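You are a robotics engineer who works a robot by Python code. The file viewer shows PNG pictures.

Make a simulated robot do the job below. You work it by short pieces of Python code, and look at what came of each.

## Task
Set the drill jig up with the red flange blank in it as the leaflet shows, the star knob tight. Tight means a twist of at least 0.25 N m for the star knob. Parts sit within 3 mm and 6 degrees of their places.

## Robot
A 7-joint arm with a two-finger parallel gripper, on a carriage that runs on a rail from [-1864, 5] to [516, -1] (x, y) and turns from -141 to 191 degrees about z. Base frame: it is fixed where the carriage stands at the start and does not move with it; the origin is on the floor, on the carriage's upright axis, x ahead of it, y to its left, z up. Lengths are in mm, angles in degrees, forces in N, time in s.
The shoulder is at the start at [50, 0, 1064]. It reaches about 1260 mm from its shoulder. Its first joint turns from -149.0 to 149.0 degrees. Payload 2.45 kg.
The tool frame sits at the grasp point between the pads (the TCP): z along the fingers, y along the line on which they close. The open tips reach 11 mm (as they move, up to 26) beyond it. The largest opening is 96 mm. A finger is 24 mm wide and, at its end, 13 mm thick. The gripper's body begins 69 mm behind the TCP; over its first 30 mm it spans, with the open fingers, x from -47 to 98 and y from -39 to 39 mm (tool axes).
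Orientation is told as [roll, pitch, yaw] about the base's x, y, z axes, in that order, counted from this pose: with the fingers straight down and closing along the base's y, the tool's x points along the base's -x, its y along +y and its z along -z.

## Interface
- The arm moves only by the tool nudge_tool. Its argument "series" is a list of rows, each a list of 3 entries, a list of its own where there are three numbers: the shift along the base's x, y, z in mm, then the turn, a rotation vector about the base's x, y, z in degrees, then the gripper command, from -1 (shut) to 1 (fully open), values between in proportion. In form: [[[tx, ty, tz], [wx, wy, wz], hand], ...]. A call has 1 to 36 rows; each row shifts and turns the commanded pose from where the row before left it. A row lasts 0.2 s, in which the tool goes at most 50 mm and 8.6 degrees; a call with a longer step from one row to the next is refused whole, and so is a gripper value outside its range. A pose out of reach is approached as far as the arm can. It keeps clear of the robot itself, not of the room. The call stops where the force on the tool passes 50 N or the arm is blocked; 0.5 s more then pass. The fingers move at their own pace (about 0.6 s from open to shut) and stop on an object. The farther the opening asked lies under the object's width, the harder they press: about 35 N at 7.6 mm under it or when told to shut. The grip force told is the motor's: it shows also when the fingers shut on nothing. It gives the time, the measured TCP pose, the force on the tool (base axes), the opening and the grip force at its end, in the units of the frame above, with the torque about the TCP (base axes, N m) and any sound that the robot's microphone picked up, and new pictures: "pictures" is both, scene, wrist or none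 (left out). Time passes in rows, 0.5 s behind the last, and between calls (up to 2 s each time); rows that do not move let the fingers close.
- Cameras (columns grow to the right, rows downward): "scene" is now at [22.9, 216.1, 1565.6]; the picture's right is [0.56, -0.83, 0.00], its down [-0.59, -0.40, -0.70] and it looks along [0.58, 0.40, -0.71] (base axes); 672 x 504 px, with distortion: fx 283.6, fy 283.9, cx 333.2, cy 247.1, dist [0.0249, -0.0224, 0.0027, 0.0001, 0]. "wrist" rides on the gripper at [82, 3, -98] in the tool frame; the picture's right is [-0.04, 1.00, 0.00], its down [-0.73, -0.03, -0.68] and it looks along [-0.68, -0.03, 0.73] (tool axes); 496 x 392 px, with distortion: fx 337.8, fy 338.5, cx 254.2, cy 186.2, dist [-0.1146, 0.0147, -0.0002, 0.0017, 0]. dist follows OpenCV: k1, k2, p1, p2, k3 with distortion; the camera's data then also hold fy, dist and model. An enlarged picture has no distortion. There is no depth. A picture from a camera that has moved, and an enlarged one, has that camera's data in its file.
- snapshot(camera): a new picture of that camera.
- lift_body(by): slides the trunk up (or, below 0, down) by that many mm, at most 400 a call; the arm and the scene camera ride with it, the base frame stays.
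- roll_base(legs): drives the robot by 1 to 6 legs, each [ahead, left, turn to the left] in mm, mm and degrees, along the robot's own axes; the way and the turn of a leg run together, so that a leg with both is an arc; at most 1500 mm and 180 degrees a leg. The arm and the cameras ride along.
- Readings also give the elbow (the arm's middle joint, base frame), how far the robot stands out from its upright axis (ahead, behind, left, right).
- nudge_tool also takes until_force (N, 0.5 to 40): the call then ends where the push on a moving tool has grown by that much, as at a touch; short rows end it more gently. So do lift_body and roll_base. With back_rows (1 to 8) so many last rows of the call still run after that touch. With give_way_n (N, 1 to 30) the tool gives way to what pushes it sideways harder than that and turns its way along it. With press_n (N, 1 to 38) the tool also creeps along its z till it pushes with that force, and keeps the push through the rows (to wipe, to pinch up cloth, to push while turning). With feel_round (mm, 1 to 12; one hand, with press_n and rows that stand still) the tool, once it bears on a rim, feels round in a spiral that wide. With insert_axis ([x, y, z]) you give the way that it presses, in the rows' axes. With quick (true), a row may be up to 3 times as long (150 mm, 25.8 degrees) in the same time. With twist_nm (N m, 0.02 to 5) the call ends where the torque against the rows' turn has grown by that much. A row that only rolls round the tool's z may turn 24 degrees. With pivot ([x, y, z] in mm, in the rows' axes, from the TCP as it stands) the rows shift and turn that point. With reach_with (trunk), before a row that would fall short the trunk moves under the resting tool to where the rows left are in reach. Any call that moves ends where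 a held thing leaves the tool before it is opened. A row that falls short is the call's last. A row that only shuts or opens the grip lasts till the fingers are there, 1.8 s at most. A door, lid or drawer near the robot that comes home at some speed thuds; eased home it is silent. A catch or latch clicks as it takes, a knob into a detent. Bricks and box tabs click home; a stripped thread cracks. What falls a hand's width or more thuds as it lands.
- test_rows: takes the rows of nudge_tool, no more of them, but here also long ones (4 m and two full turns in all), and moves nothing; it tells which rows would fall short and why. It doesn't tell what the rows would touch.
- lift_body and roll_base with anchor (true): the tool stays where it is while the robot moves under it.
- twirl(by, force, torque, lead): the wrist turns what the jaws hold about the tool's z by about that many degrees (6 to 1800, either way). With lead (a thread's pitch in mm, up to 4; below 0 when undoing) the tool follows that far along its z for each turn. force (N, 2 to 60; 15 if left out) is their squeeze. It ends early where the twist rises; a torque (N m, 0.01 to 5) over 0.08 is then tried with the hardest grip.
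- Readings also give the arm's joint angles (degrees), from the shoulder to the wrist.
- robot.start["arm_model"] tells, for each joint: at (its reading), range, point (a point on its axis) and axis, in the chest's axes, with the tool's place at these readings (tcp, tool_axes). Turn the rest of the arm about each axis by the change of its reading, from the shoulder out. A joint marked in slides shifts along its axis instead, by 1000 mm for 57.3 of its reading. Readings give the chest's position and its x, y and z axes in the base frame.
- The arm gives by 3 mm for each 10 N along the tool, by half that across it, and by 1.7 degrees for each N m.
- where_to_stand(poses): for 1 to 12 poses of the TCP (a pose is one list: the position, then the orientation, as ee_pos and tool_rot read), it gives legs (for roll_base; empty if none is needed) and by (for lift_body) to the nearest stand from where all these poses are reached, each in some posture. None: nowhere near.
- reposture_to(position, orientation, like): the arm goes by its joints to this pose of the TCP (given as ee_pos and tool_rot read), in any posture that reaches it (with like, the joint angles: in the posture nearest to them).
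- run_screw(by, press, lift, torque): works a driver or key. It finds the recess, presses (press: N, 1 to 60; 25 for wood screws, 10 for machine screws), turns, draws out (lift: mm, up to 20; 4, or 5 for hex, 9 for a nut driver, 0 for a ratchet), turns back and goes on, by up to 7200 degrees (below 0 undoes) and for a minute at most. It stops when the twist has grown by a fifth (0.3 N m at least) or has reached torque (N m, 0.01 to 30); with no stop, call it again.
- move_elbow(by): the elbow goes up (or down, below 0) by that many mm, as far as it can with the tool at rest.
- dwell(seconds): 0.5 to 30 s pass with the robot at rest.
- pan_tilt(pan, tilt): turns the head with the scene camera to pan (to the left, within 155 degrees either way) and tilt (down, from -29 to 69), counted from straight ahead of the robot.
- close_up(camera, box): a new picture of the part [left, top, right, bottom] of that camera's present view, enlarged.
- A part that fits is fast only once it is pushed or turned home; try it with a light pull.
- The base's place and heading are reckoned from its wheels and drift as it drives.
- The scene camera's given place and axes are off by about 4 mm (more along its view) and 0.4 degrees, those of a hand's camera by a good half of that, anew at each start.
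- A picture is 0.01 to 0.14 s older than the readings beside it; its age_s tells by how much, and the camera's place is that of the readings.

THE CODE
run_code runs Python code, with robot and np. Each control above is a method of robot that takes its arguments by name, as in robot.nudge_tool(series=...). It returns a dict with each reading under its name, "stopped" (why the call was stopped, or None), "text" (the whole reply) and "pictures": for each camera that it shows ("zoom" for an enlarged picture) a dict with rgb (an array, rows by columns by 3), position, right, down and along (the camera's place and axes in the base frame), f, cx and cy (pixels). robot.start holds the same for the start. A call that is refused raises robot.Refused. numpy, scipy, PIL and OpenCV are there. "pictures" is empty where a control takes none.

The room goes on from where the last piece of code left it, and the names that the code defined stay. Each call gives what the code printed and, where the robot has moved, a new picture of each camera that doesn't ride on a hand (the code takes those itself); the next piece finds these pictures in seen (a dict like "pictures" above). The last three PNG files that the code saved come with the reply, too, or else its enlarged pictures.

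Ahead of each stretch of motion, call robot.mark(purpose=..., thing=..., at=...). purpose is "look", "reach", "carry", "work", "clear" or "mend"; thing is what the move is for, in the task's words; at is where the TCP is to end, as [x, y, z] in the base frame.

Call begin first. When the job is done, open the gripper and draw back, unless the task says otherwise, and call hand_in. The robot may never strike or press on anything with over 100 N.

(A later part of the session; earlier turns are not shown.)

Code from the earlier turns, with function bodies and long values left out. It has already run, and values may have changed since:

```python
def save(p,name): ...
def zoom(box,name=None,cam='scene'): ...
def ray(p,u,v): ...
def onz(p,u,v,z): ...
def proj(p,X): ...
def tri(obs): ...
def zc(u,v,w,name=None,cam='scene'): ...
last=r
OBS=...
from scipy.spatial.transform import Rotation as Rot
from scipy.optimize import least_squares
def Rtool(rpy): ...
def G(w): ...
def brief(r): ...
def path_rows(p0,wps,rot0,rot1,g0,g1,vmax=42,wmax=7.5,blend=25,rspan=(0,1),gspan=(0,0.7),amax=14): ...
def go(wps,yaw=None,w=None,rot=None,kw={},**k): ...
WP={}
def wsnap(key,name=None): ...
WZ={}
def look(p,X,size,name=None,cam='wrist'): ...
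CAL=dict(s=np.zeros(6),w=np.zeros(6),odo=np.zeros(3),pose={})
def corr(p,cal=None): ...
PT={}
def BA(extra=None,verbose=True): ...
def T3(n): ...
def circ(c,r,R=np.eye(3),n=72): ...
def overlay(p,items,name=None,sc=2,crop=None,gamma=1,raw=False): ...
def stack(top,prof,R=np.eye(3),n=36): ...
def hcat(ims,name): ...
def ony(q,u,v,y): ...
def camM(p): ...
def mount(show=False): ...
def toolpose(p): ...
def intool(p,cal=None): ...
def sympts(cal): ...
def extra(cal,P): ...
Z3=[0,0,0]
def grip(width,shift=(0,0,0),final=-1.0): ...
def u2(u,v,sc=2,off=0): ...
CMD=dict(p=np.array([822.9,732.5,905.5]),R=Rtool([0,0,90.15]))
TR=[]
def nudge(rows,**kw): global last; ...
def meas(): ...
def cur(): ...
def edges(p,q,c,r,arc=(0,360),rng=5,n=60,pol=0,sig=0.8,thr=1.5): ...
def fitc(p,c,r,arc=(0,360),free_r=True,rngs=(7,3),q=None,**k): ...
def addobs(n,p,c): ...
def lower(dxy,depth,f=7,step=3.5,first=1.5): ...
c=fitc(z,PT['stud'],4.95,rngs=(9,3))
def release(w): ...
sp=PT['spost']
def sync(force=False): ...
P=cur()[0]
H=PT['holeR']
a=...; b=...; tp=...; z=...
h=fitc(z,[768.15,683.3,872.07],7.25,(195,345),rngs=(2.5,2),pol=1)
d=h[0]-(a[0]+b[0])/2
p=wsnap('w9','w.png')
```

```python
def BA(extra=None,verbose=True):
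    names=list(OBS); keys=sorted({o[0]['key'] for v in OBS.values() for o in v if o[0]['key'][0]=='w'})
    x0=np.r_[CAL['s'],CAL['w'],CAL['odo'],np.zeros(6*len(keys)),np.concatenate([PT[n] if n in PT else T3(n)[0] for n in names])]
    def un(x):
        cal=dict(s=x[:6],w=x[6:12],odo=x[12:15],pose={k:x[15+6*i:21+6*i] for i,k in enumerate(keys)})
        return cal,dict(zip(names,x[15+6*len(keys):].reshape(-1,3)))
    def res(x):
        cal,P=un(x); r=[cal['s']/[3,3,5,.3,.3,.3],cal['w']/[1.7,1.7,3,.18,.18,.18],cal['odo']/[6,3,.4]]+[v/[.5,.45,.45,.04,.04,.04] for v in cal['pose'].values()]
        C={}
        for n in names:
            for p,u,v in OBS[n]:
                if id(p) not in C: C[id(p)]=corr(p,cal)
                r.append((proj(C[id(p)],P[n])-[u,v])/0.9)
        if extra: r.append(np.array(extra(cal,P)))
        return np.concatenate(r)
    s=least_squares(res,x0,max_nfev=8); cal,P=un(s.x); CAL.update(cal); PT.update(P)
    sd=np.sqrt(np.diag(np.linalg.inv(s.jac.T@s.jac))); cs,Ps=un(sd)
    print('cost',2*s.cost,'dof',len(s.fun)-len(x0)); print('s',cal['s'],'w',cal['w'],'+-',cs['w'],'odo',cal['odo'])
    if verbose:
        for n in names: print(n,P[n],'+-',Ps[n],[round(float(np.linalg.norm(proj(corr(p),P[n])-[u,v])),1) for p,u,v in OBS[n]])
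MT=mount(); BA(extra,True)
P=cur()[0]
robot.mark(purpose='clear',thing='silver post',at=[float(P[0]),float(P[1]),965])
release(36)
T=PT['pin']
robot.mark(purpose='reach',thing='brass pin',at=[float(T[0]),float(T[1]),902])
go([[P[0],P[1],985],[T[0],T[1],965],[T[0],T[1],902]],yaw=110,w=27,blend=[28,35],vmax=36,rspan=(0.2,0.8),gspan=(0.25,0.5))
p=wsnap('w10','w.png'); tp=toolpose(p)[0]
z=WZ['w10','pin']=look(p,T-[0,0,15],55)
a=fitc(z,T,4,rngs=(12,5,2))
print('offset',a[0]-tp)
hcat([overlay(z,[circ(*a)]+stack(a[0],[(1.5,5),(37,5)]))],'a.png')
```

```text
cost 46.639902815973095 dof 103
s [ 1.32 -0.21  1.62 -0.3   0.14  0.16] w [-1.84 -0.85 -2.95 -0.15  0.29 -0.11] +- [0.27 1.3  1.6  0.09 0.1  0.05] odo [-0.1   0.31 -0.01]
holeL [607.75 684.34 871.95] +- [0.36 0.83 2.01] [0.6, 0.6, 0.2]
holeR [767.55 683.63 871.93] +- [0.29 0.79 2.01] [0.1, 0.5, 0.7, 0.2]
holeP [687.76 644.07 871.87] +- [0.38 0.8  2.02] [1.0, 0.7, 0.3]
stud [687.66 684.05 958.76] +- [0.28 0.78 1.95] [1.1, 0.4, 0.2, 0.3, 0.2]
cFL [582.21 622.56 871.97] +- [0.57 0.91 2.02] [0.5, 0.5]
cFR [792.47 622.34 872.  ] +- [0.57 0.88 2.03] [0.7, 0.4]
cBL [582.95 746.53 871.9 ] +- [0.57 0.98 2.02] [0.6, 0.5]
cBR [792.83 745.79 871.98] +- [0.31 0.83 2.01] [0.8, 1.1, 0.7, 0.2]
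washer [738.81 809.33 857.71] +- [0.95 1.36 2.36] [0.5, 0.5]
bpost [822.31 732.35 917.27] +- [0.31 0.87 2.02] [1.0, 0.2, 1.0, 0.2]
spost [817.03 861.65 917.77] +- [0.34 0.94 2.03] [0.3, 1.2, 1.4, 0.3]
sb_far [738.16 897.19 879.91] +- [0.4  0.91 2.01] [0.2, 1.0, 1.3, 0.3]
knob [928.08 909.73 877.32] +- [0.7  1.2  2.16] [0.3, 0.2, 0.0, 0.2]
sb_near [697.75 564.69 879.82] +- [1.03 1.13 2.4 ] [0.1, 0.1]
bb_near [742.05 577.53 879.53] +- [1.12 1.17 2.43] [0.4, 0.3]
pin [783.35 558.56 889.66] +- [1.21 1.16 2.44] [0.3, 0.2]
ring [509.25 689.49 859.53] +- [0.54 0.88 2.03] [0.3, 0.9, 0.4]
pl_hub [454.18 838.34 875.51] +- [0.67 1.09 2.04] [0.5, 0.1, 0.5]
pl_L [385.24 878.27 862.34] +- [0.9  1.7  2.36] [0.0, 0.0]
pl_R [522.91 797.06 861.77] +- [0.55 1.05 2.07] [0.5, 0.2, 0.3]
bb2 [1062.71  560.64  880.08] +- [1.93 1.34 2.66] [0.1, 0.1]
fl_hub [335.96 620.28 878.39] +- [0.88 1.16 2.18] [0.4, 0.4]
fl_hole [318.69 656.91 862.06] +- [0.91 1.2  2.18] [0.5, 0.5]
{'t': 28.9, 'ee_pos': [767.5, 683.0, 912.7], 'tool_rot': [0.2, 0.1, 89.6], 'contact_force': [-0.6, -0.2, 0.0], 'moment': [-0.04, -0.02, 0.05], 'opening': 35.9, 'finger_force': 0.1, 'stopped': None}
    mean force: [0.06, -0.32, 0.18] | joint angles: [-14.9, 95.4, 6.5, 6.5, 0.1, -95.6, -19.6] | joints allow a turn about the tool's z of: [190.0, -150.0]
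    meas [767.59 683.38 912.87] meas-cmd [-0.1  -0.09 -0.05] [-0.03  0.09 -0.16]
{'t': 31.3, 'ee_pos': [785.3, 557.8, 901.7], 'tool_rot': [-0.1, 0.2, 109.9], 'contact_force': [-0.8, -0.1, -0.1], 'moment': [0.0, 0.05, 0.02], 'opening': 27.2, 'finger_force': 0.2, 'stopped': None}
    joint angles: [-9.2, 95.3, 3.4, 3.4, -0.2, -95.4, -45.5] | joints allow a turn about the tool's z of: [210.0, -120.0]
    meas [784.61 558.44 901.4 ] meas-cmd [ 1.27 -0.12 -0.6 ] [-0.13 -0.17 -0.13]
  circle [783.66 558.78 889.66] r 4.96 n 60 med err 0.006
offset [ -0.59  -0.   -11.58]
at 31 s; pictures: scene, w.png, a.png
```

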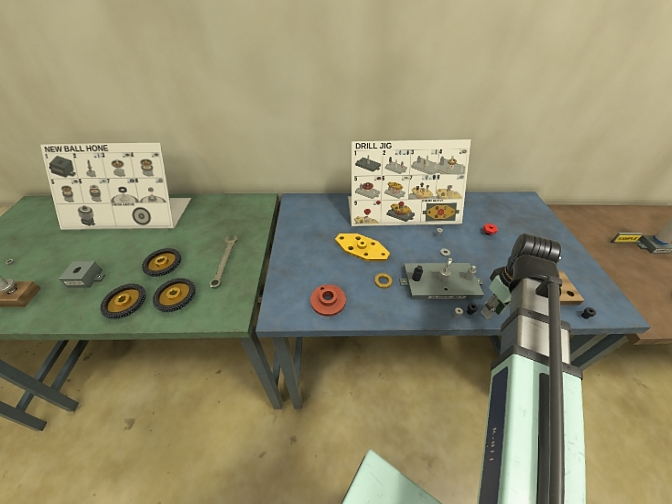

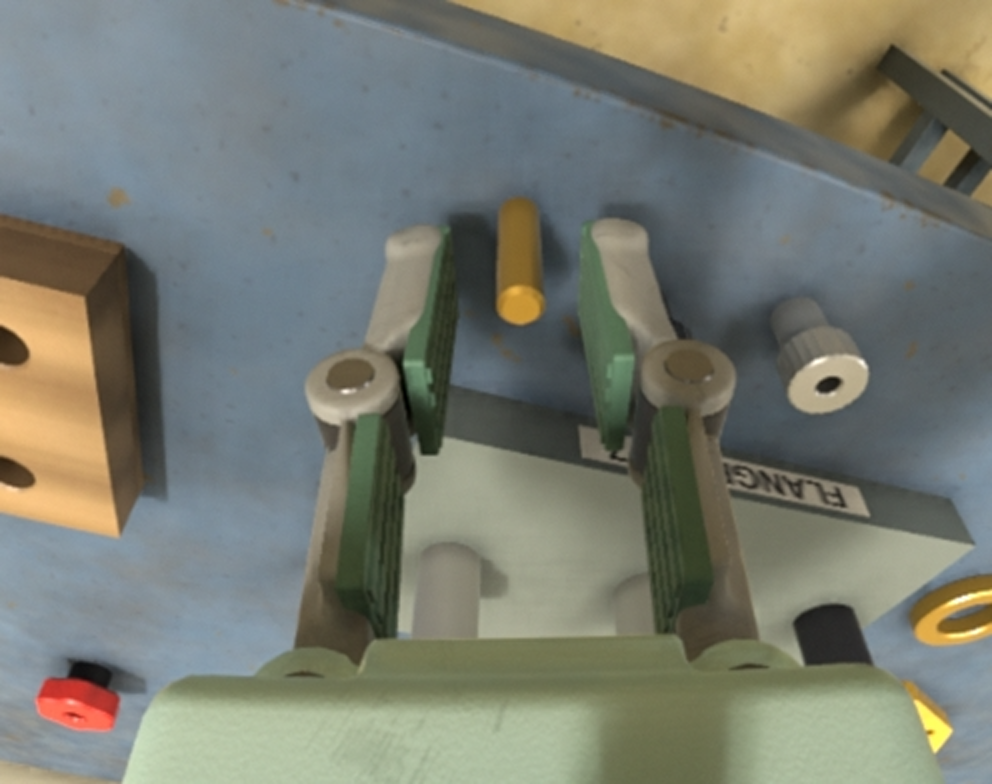

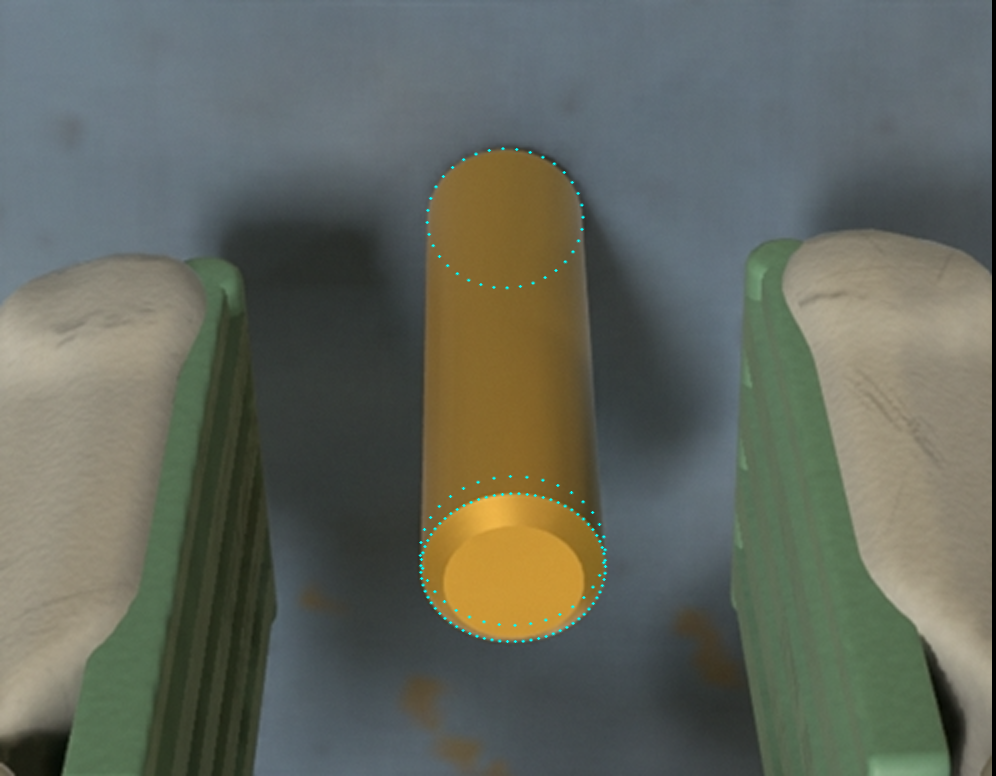

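```python
zz=WZ['w10','sb']=look(p,PT['sb_near']-[0,0,12],55)
grip(10,(-0.5,-0.15,0))
P=cur()[0]; H=PT['holeP']
if abs(last['opening']-10)<2.5:
    robot.mark(purpose='carry',thing='brass pin',at=[float(H[0]),float(H[1]),908])
    go([[P[0],P[1],956],[H[0],H[1],956],[H[0],H[1],926.5]],yaw=90,vmax=34,blend=[22,20],rspan=(0.15,0.85))
    p=wsnap('w11','w.png'); tp=toolpose(p)[0]
    z=WZ['w11','hole']=look(p,H+[0,0,17],55)
    h=fitc(z,H,6.25,(185,355),rngs=(9,3),pol=1,free_r=False)
    a=fitc(z,tp+[0,0,-48.6],4.96,(190,350),free_r=False,rngs=(7,2))
    b=fitc(z,tp+[0,0,-11.6],4.96,[(200,340),(20,160)],free_r=False)
    hcat([overlay(z,[circ(*h),circ(*a),circ(*b)]),overlay(zz,stack(PT['sb_near'],[(0,3.7),(1,11),(12,11),(27.5,7)]))],'a.png'); print(h[0]-a[0],h[0]-b[0],b[0]-tp)
```

```text
{'t': 32.9, 'ee_pos': [783.4, 558.4, 901.9], 'tool_rot': [-0.1, 0.2, 109.9], 'contact_force': [0.7, -0.1, -0.3], 'moment': [-0.02, 0.0, 0.0], 'opening': 10.1, 'finger_force': 35.0, 'stopped': None}
    mean force: [0.05, -0.06, 0.23] | joint angles: [-9.3, 95.3, 3.3, 3.3, -0.2, -95.4, -45.4] | joints allow a turn about the tool's z of: [210.0, -120.0]
    meas [783.31 557.85 902.68] meas-cmd [-0.1  -0.51  0.95] [-0.22 -0.06 -0.04]
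{'t': 35.2, 'ee_pos': [688.5, 645.8, 925.9], 'tool_rot': [-0.1, 0.0, 90.3], 'contact_force': [0.8, -0.9, -0.4], 'moment': [-0.02, 0.03, 0.0], 'opening': 10.1, 'finger_force': 34.8, 'stopped': None}
    joint angles: [-20.6, 97.1, 4.8, 4.8, -0.1, -97.0, -14.4] | joints allow a turn about the tool's z of: [180.0, -150.0]
    meas [688.05 644.85 925.82] meas-cmd [ 0.29  0.78 -0.68] [ 0.05 -0.2   0.27]
  circle [687.3  643.91 871.87] r 6.25 n 60 med err 0.003
  circle [688.27 644.46 877.18] r 4.96 n 60 med err 0.001
  circle [687.79 644.37 914.18] r 4.96 n 120 med err 0.043
[-0.97 -0.55 -5.3 ] [ -0.49  -0.46 -42.3 ] [ -0.02   0.03 -11.6 ]
at 35 s; pictures: scene, w.png, a.png
```

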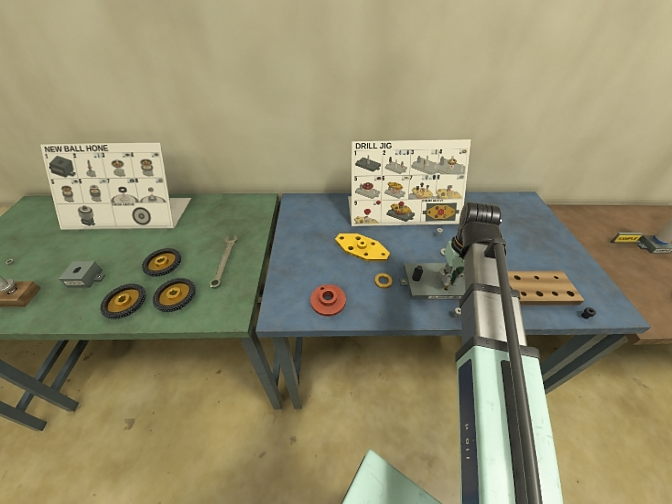

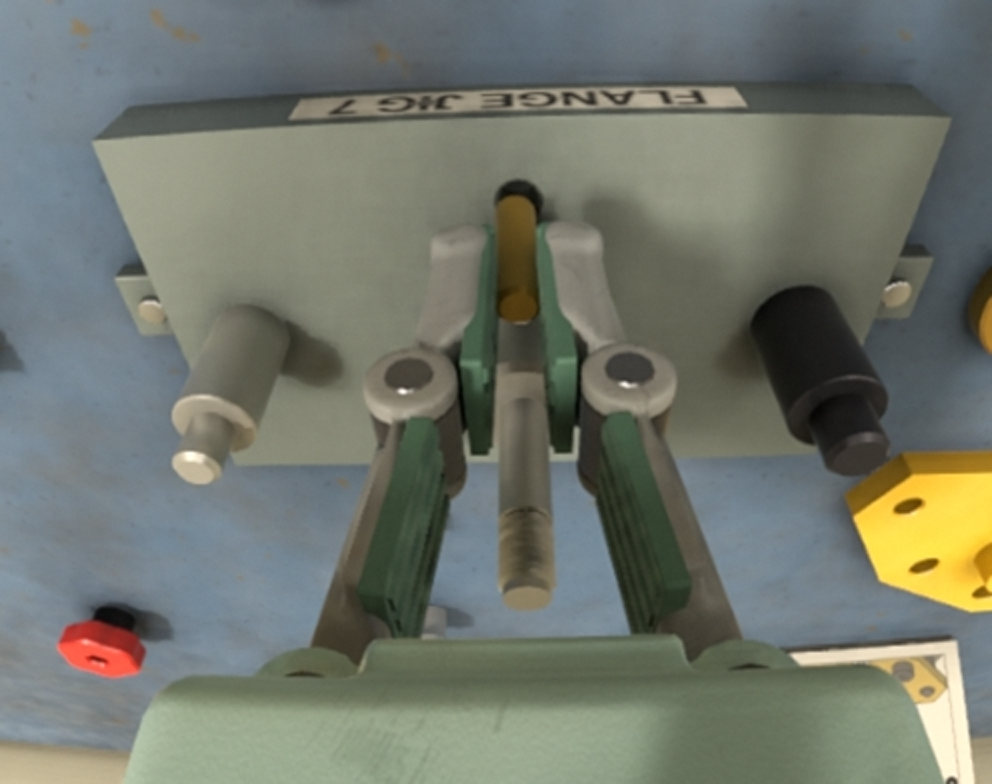

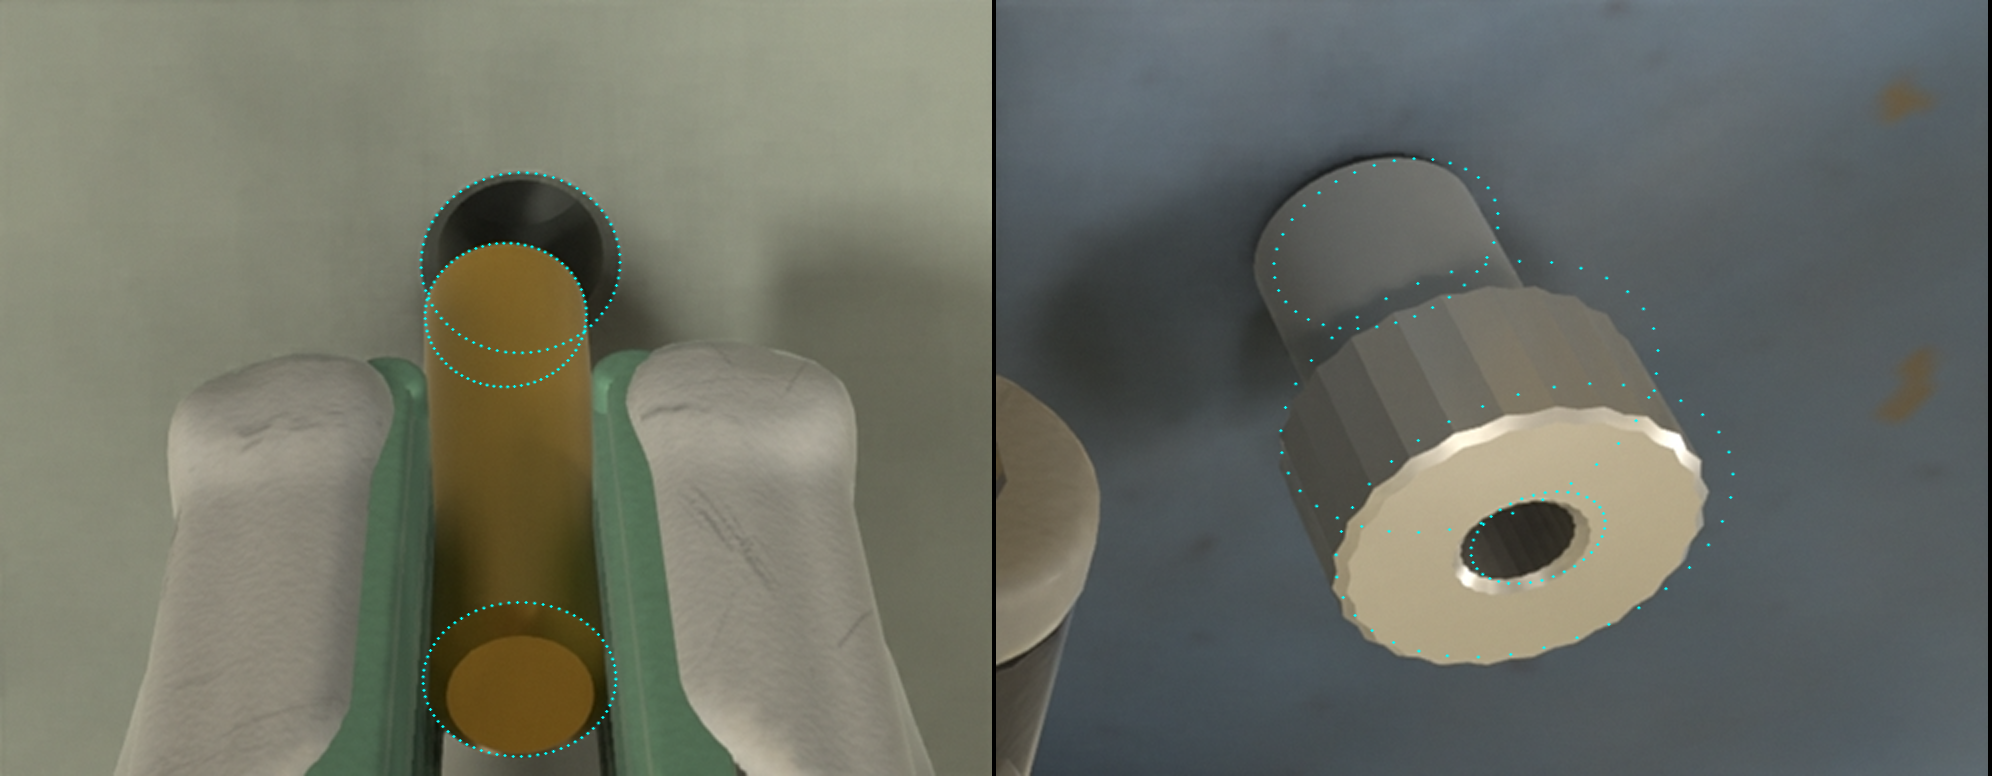

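```python
OBS['sb_near'].append((zz,*u2(1522,547,off=996))); addobs('holeP',z,h[0])
zb=WZ['w11','bp']=look(p,PT['holeL']+[0,0,32],70); zs=WZ['w11','sp']=look(p,PT['holeR']+[0,0,32],70); zt=WZ['w11','stud']=look(p,PT['stud'],35)
c=fitc(zt,PT['stud'],5,rngs=(9,3)); addobs('stud',zt,c[0])
hcat([overlay(zb,stack(PT['holeL']+[0,0,52],[(0,6.5),(15,13),(51.5,13)]),gamma=.6),overlay(zs,stack(PT['holeR']+[0,0,52],[(0,4.5),(15,11),(51.5,11)]))],'a.png')
lower((-0.9,-0.5),17.5,f=5,step=2.8)
p=wsnap('w12','w.png')
```

```text
circle [687.25 683.42 958.76] r 4.97 n 60 med err 0.030
{'t': 36.6, 'ee_pos': [688.6, 644.0, 922.2], 'tool_rot': [-0.2, 0.2, 90.2], 'contact_force': [-0.3, -2.2, -1.4], 'moment': [-0.16, -0.01, 0.01], 'opening': 10.1, 'finger_force': 34.8, 'stopped': "stopped in row 5: the force on the tool changed by as much as was asked; the commanded pose now lies on the row's line, as far along as the tool got"}
    joint angles: [-20.8, 96.7, 4.8, 4.8, -0.2, -96.9, -14.3] | joints allow a turn about the tool's z of: [180.0, -150.0] | stopped in row 5: the force on the tool changed by as much as was asked; the commanded pose now lies on the row's line, as far along as the tool got
    meas [687.84 643.99 921.3 ] meas-cmd [ 0.85  0.07 16.6 ] [-0.22 -0.09  0.04]
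at 37 s; pictures: scene, a.png, w.png
```

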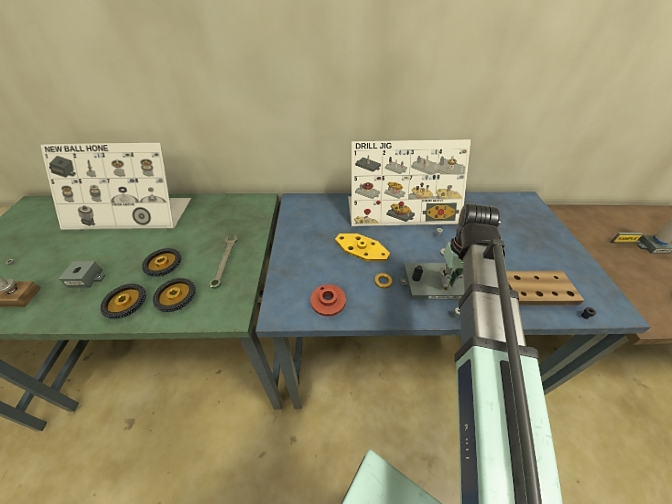

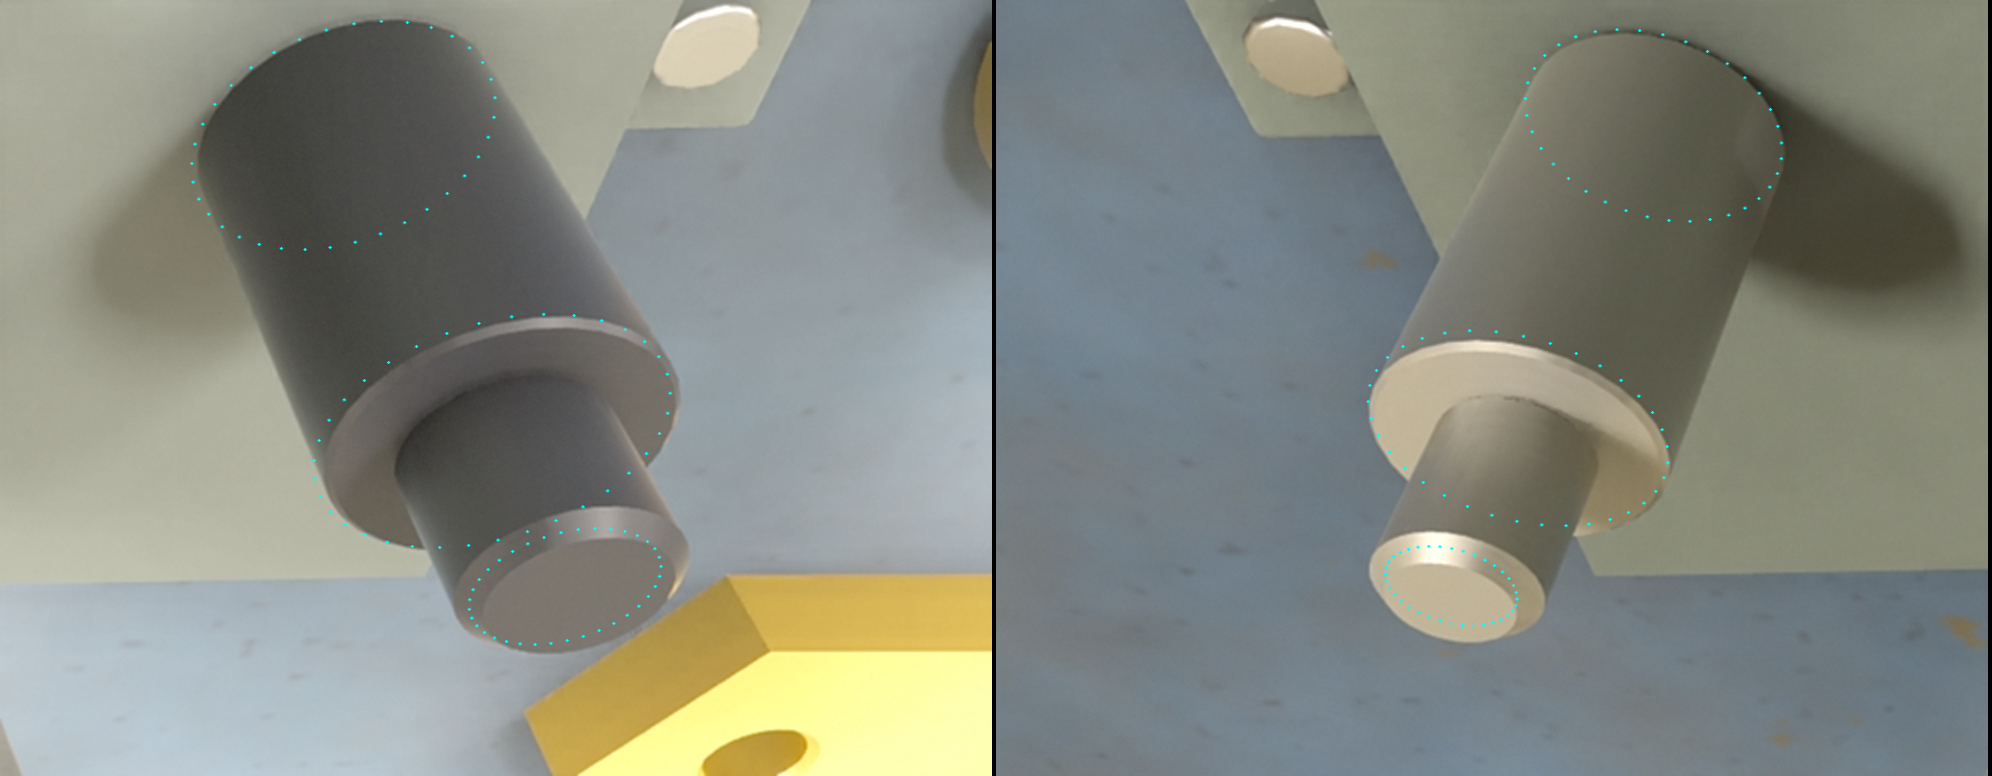

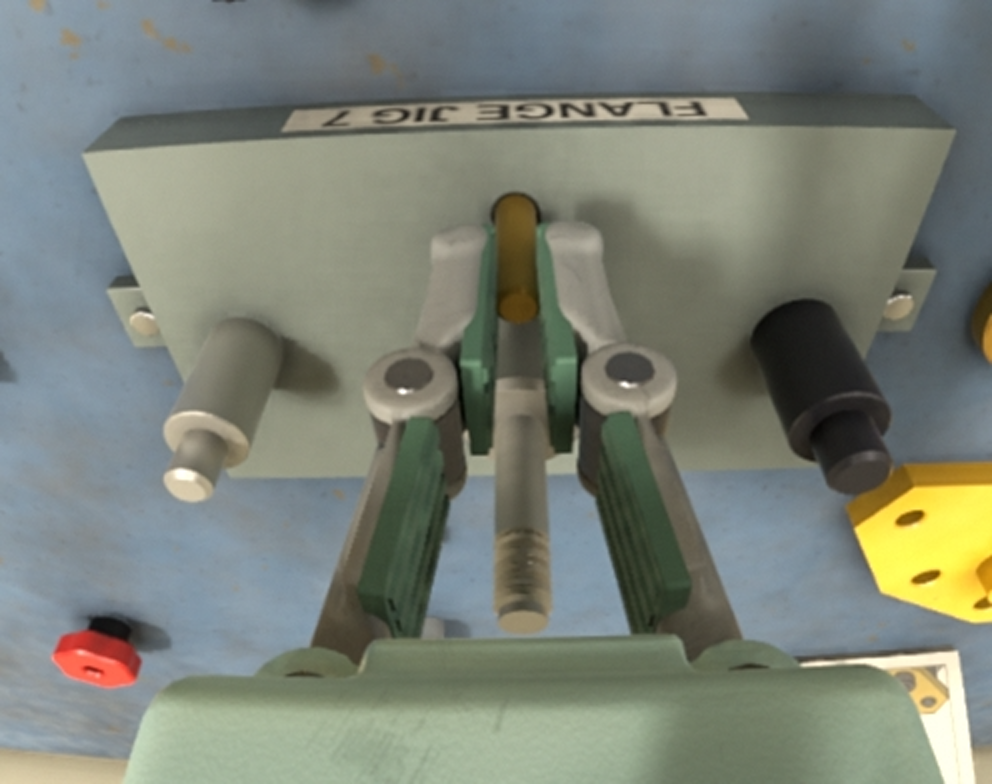

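```python
tp=toolpose(p)[0]; print(tp)
z=WZ['w12','hole']=look(p,H+[0,0,17],55)
h=fitc(z,H,6.25,(185,355),rngs=(9,3),pol=1,free_r=False)
a=fitc(z,tp+[0.4,0,-48.6],4.96,(190,350),free_r=False,rngs=(4,2),pol=-1)
b=fitc(z,tp+[0,0,-11.6],4.96,[(200,340),(20,160)],free_r=False)
z2=look(p,H,26)
hcat([overlay(z,[circ(*h),circ(*a),circ(*b)]),overlay(z2,[],gamma=.7)],'a.png'); print(h[0]-a[0],h[0]-b[0],a[0]-tp,b[0]-tp)
```

```text
[687.43 643.99 920.81]
  circle [687.71 644.74 871.87] r 6.25 n 60 med err 0.122
  circle [687.78 643.67 872.21] r 4.96 n 60 med err 0.000
  circle [687.42 644.06 909.21] r 4.96 n 120 med err 0.054
[-0.07  1.07 -0.33] [  0.29   0.68 -37.33] [  0.35  -0.32 -48.6 ] [ -0.01   0.07 -11.6 ]
at 37 s; pictures: a.png
```

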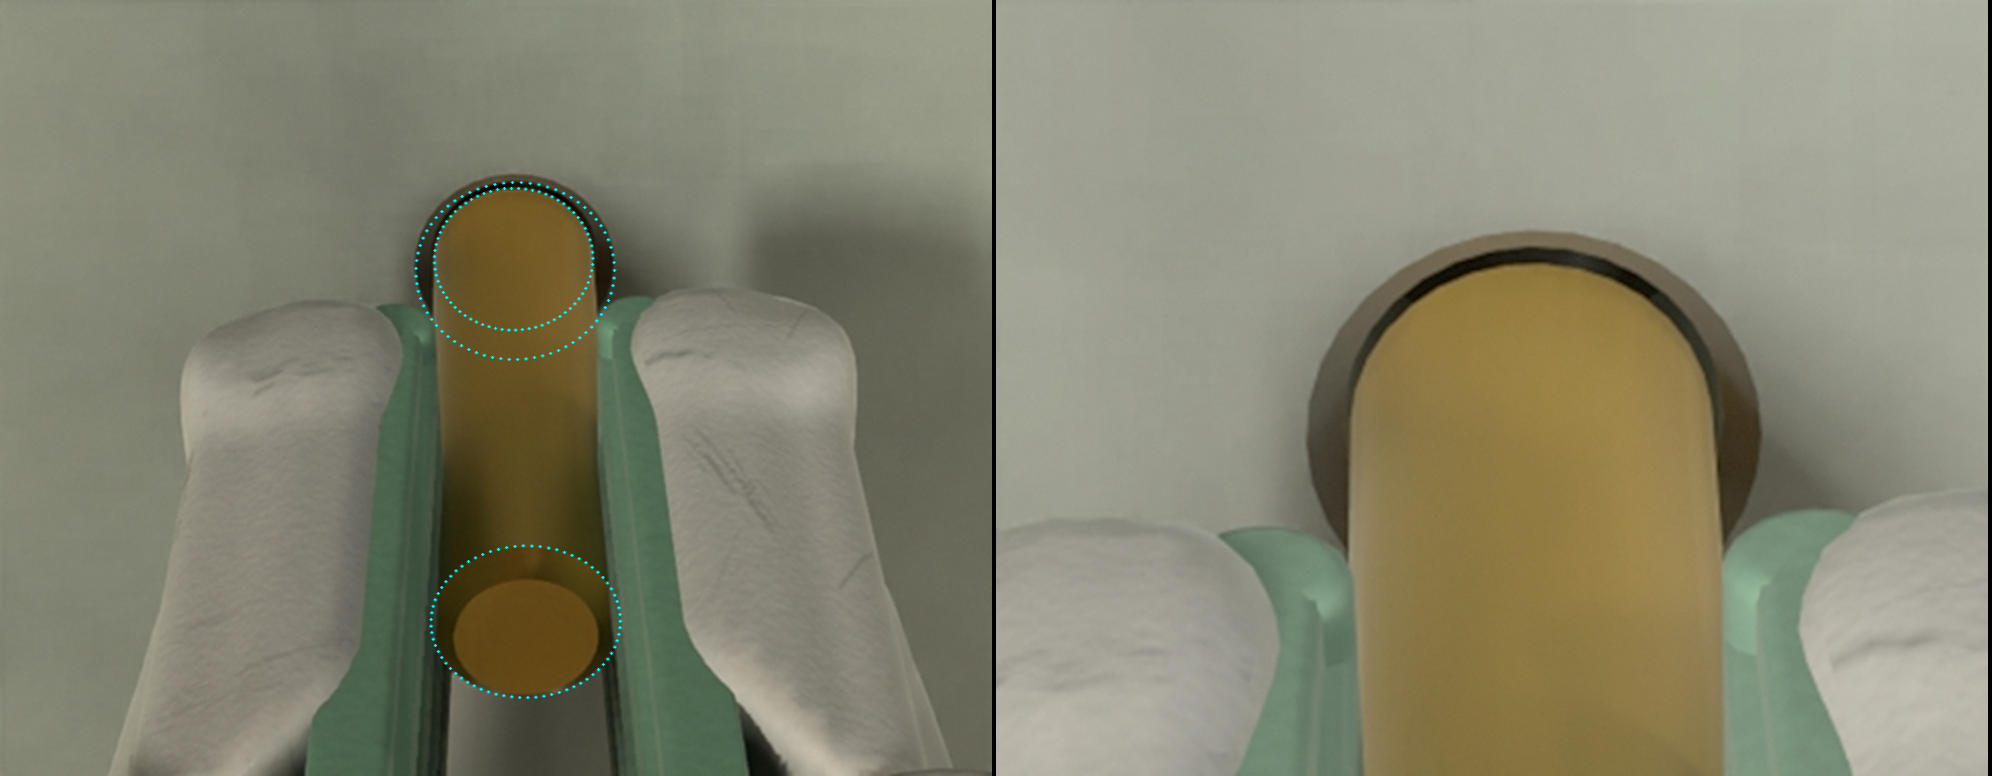

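```python
lower((0.1,-0.9),13.5,f=7,step=2.8,first=0.6)
p=wsnap('w13','w.png')
z=WZ['w13','hole']=look(p,H+[0,0,12],55); hcat([overlay(z,[])],'a.png')
```

```text
{'t': 39.4, 'ee_pos': [688.1, 643.7, 907.6], 'tool_rot': [-0.1, 0.0, 90.2], 'contact_force': [1.4, -0.9, 0.9], 'moment': [0.02, -0.02, -0.02], 'opening': 10.1, 'finger_force': 33.9, 'stopped': "stopped in row 10: the force on the tool changed by as much as was asked; the commanded pose now lies on the row's line, as far along as the tool got"}
    joint angles: [-20.8, 95.5, 4.7, 4.7, -0.2, -95.4, -14.3] | joints allow a turn about the tool's z of: [180.0, -150.0] | stopped in row 10: the force on the tool changed by as much as was asked; the commanded pose now lies on the row's line, as far along as the tool got
    meas [687.87 643.49 907.57] meas-cmd [0.4  0.44 3.77] [ 0.01 -0.21  0.12]
at 39 s; pictures: scene, w.png, a.png
```

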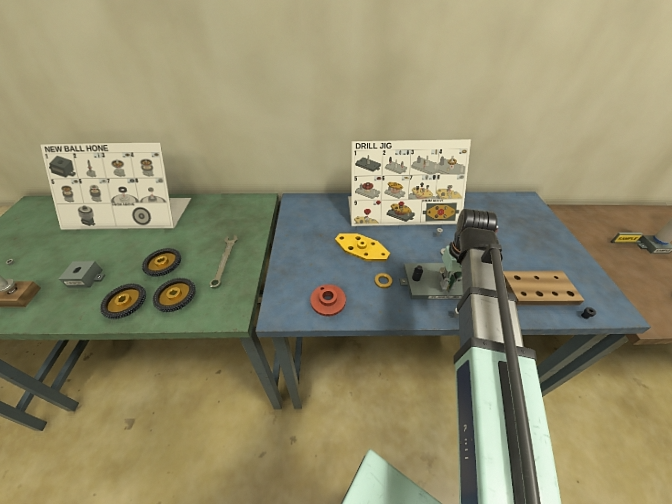

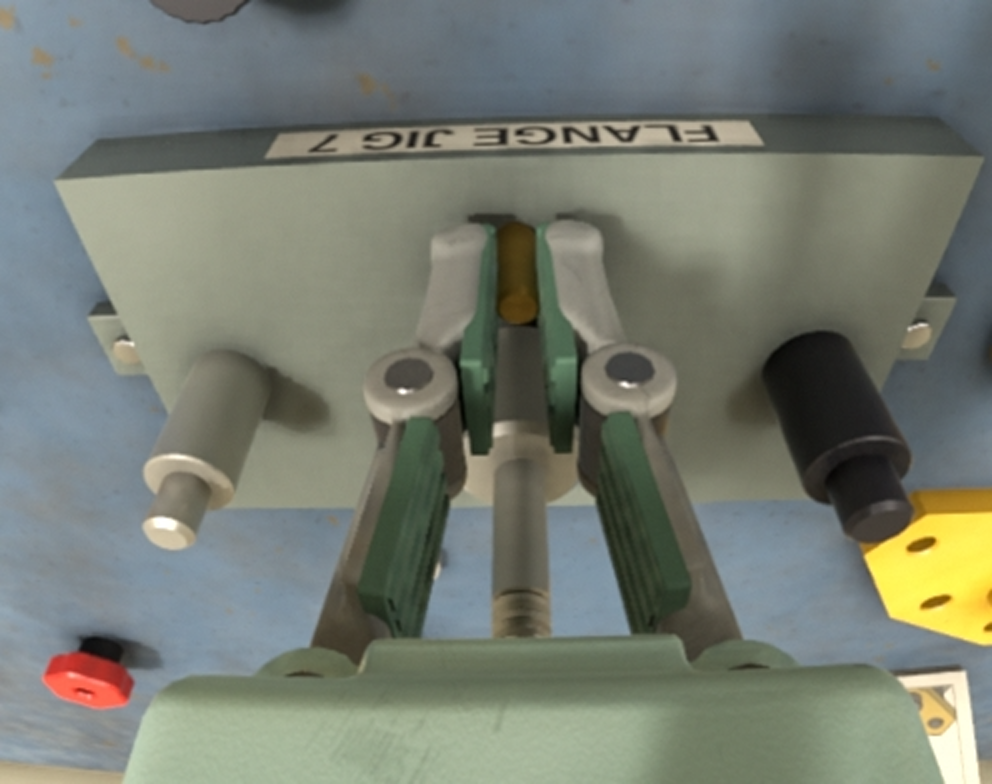

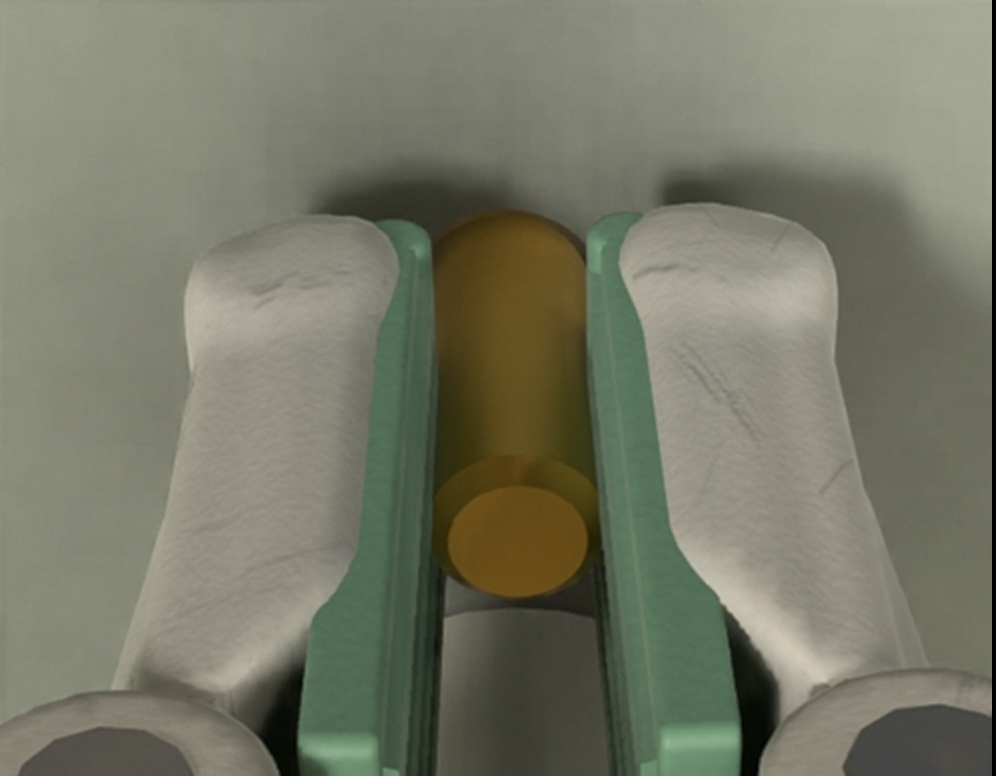

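```python
q=corr(WP['w5']); print('lug',onz(q,*u2(693,124),858),onz(q,*u2(684,204),858))
lugx=onz(q,*u2(684,204),858)[0]
P=cur()[0]; T=PT['ring']
assert lugx-T[0]>51
robot.mark(purpose='clear',thing='brass pin',at=[float(P[0]),float(P[1]),965])
release(24)
robot.mark(purpose='reach',thing='brass ring',at=[float(T[0]),float(T[1]),876])
go([[P[0],P[1],990],[T[0],T[1],985],[T[0],T[1],879]],yaw=90,w=66,blend=[35,35],vmax=40,gspan=(0.3,0.7))
p=wsnap('w14','w.png'); tp=toolpose(p)[0]
z=WZ['w14','ring']=look(p,T-[0,0,3],110)
a=fitc(z,T,17.3,(190,350),rngs=(5,2)); b=fitc(z,T-[0,0,0.8],27,[(40,140),(215,325)],rngs=(5,2))
print('offset',a[0]-tp,b[0]-tp)
hcat([overlay(z,[circ(*a),circ(*b),circ(b[0]-[0,0,6.4],27)])],'a.png')
```

```text
lug [561.71 671.91 858.  ] [561.02 695.72 858.  ]
{'t': 40.1, 'ee_pos': [686.5, 644.6, 906.9], 'tool_rot': [-0.1, 0.0, 90.2], 'contact_force': [-0.7, 0.2, 0.0], 'moment': [-0.02, -0.02, -0.01], 'opening': 23.5, 'finger_force': 0.1, 'stopped': None}
    mean force: [0.5, -0.45, -0.17] | joint angles: [-20.9, 95.5, 4.7, 4.7, -0.2, -95.4, -14.2] | joints allow a turn about the tool's z of: [180.0, -150.0]
    meas [685.72 643.77 906.83] meas-cmd [-1.93  0.52 -0.74] [ 0.03 -0.09  0.12]
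{'t': 42.9, 'ee_pos': [509.7, 691.1, 878.4], 'tool_rot': [0.1, -0.1, 89.9], 'contact_force': [-0.9, 0.2, 0.5], 'moment': [0.0, 0.01, 0.04], 'opening': 66.0, 'finger_force': 0.0, 'stopped': None}
    joint angles: [-37.1, 92.6, 5.5, 5.5, 0.1, -92.5, 2.4] | joints allow a turn about the tool's z of: [170.0, -170.0]
    meas [508.78 691.   878.46] meas-cmd [-0.47  1.5  -0.54] [-0.    0.24 -0.03]
  circle [509.37 689.35 859.53] r 16.68 n 60 med err 0.071
  circle [508.9  689.6  858.73] r 27.03 n 120 med err 0.011
offset [  1.08  -1.59 -18.96] [  0.61  -1.34 -19.76]
at 43 s; pictures: scene, w.png, a.png
```

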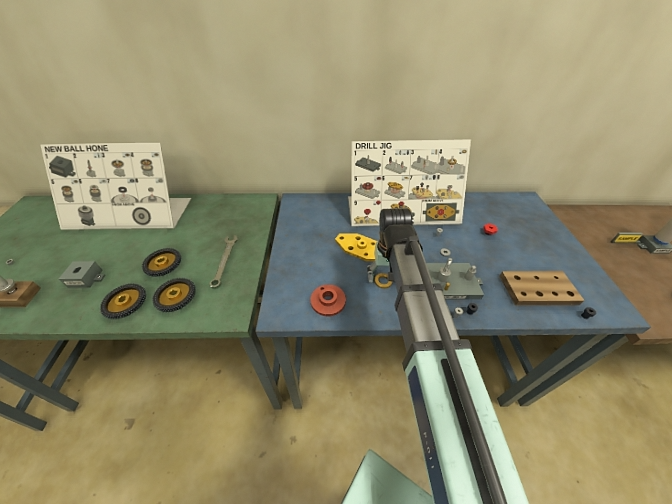

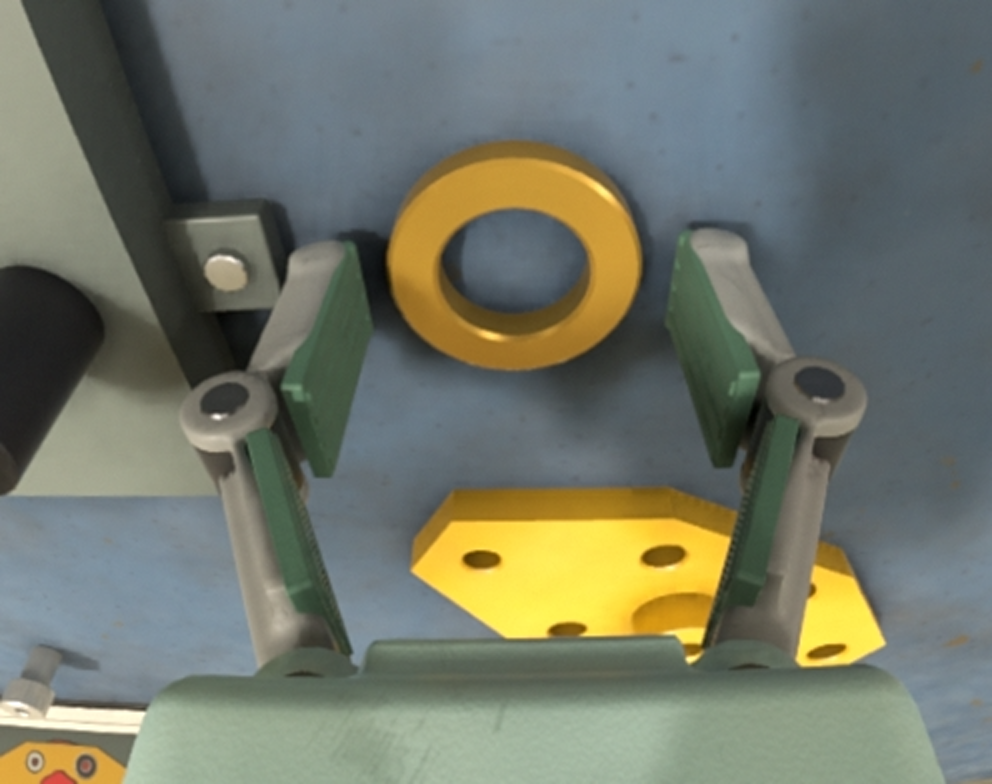

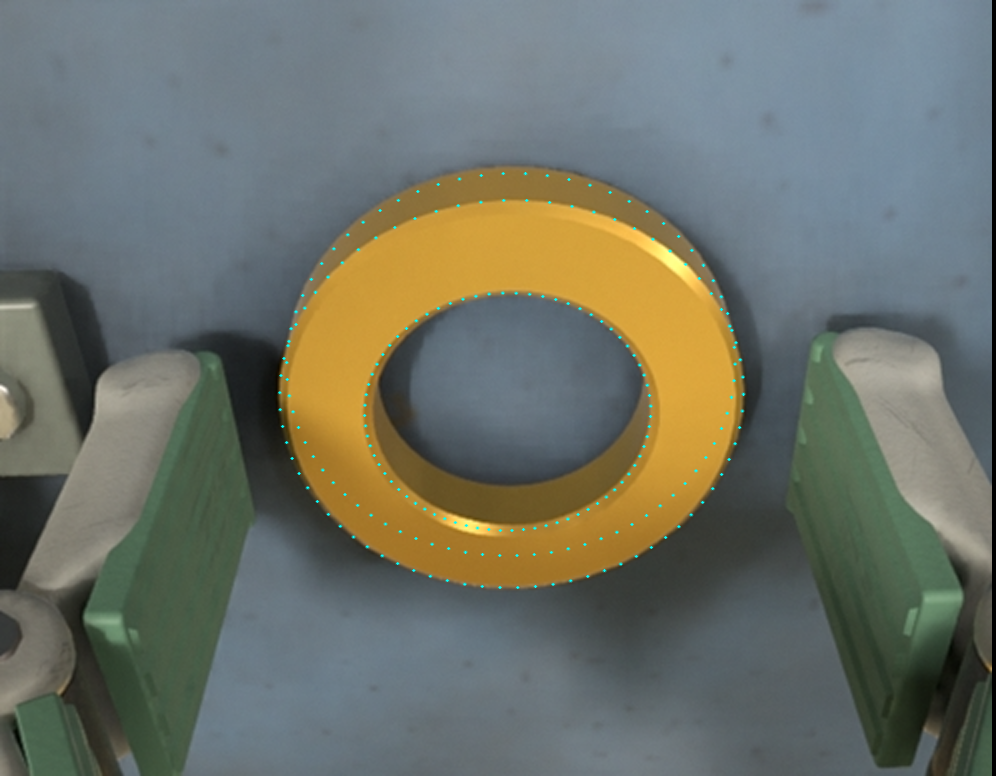

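```python
grip(54,(0.6,-1.3,-3.2))
P=cur()[0]; H=PT['stud']
if abs(last['opening']-54)<3:
    robot.mark(purpose='carry',thing='brass ring',at=[float(H[0]),float(H[1]),897.3])
    go([[P[0],P[1],1015],[H[0],H[1],1015],[H[0],H[1],940]],yaw=90,vmax=36,blend=[60,16])
    p=wsnap('w15','w.png'); tp=toolpose(p)[0]
    z=WZ['w15','ring']=look(p,tp-[0,0,15],85)
    b=fitc(z,tp-[0,0,16.5],27,[(40,65),(115,140),(215,325)],rngs=(5,2))
    zt=look(p,H,35); c=fitc(zt,H,5,rngs=(15,6,3))
    hcat([overlay(z,[circ(*b),circ([c[0][0],c[0][1],872],16),circ([c[0][0],c[0][1],904],16)]),overlay(zt,[circ(*c)])],'a.png'); print(c[0]-b[0],b[0]-tp)
```

```text
{'t': 44.2, 'ee_pos': [509.4, 689.2, 875.5], 'tool_rot': [0.2, -0.2, 89.9], 'contact_force': [-0.1, 0.4, 2.6], 'moment': [0.02, 0.05, 0.0], 'opening': 53.6, 'finger_force': 34.3, 'stopped': None}
    mean force: [0.29, 0.39, 2.66] | joint angles: [-37.0, 92.4, 5.4, 5.4, 0.1, -92.3, 2.3] | joints allow a turn about the tool's z of: [170.0, -170.0]
    meas [509.85 688.65 875.43] meas-cmd [ 0.21 -0.22 -0.13] [ 0.07  0.13 -0.19]
{'t': 47.6, 'ee_pos': [685.5, 685.3, 939.7], 'tool_rot': [0.1, -0.2, 89.9], 'contact_force': [1.2, -0.1, -1.3], 'moment': [-0.02, 0.04, -0.01], 'opening': 53.6, 'finger_force': 34.2, 'stopped': None}
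    joint angles: [-21.5, 97.9, 6.0, 6.0, 0.2, -97.7, -13.1] | joints allow a turn about the tool's z of: [180.0, -150.0]
    meas [686.29 684.39 939.34] meas-cmd [-1.37  0.34 -0.65] [ 0.04  0.09 -0.15]
  circle [686.73 683.65 922.65] r 26.77 n 180 med err 0.039
  circle [687.36 683.03 958.76] r 4.95 n 60 med err 0.023
[ 0.63 -0.61 36.11] [  0.02  -0.26 -16.5 ]
at 48 s; pictures: scene, w.png, a.png
```

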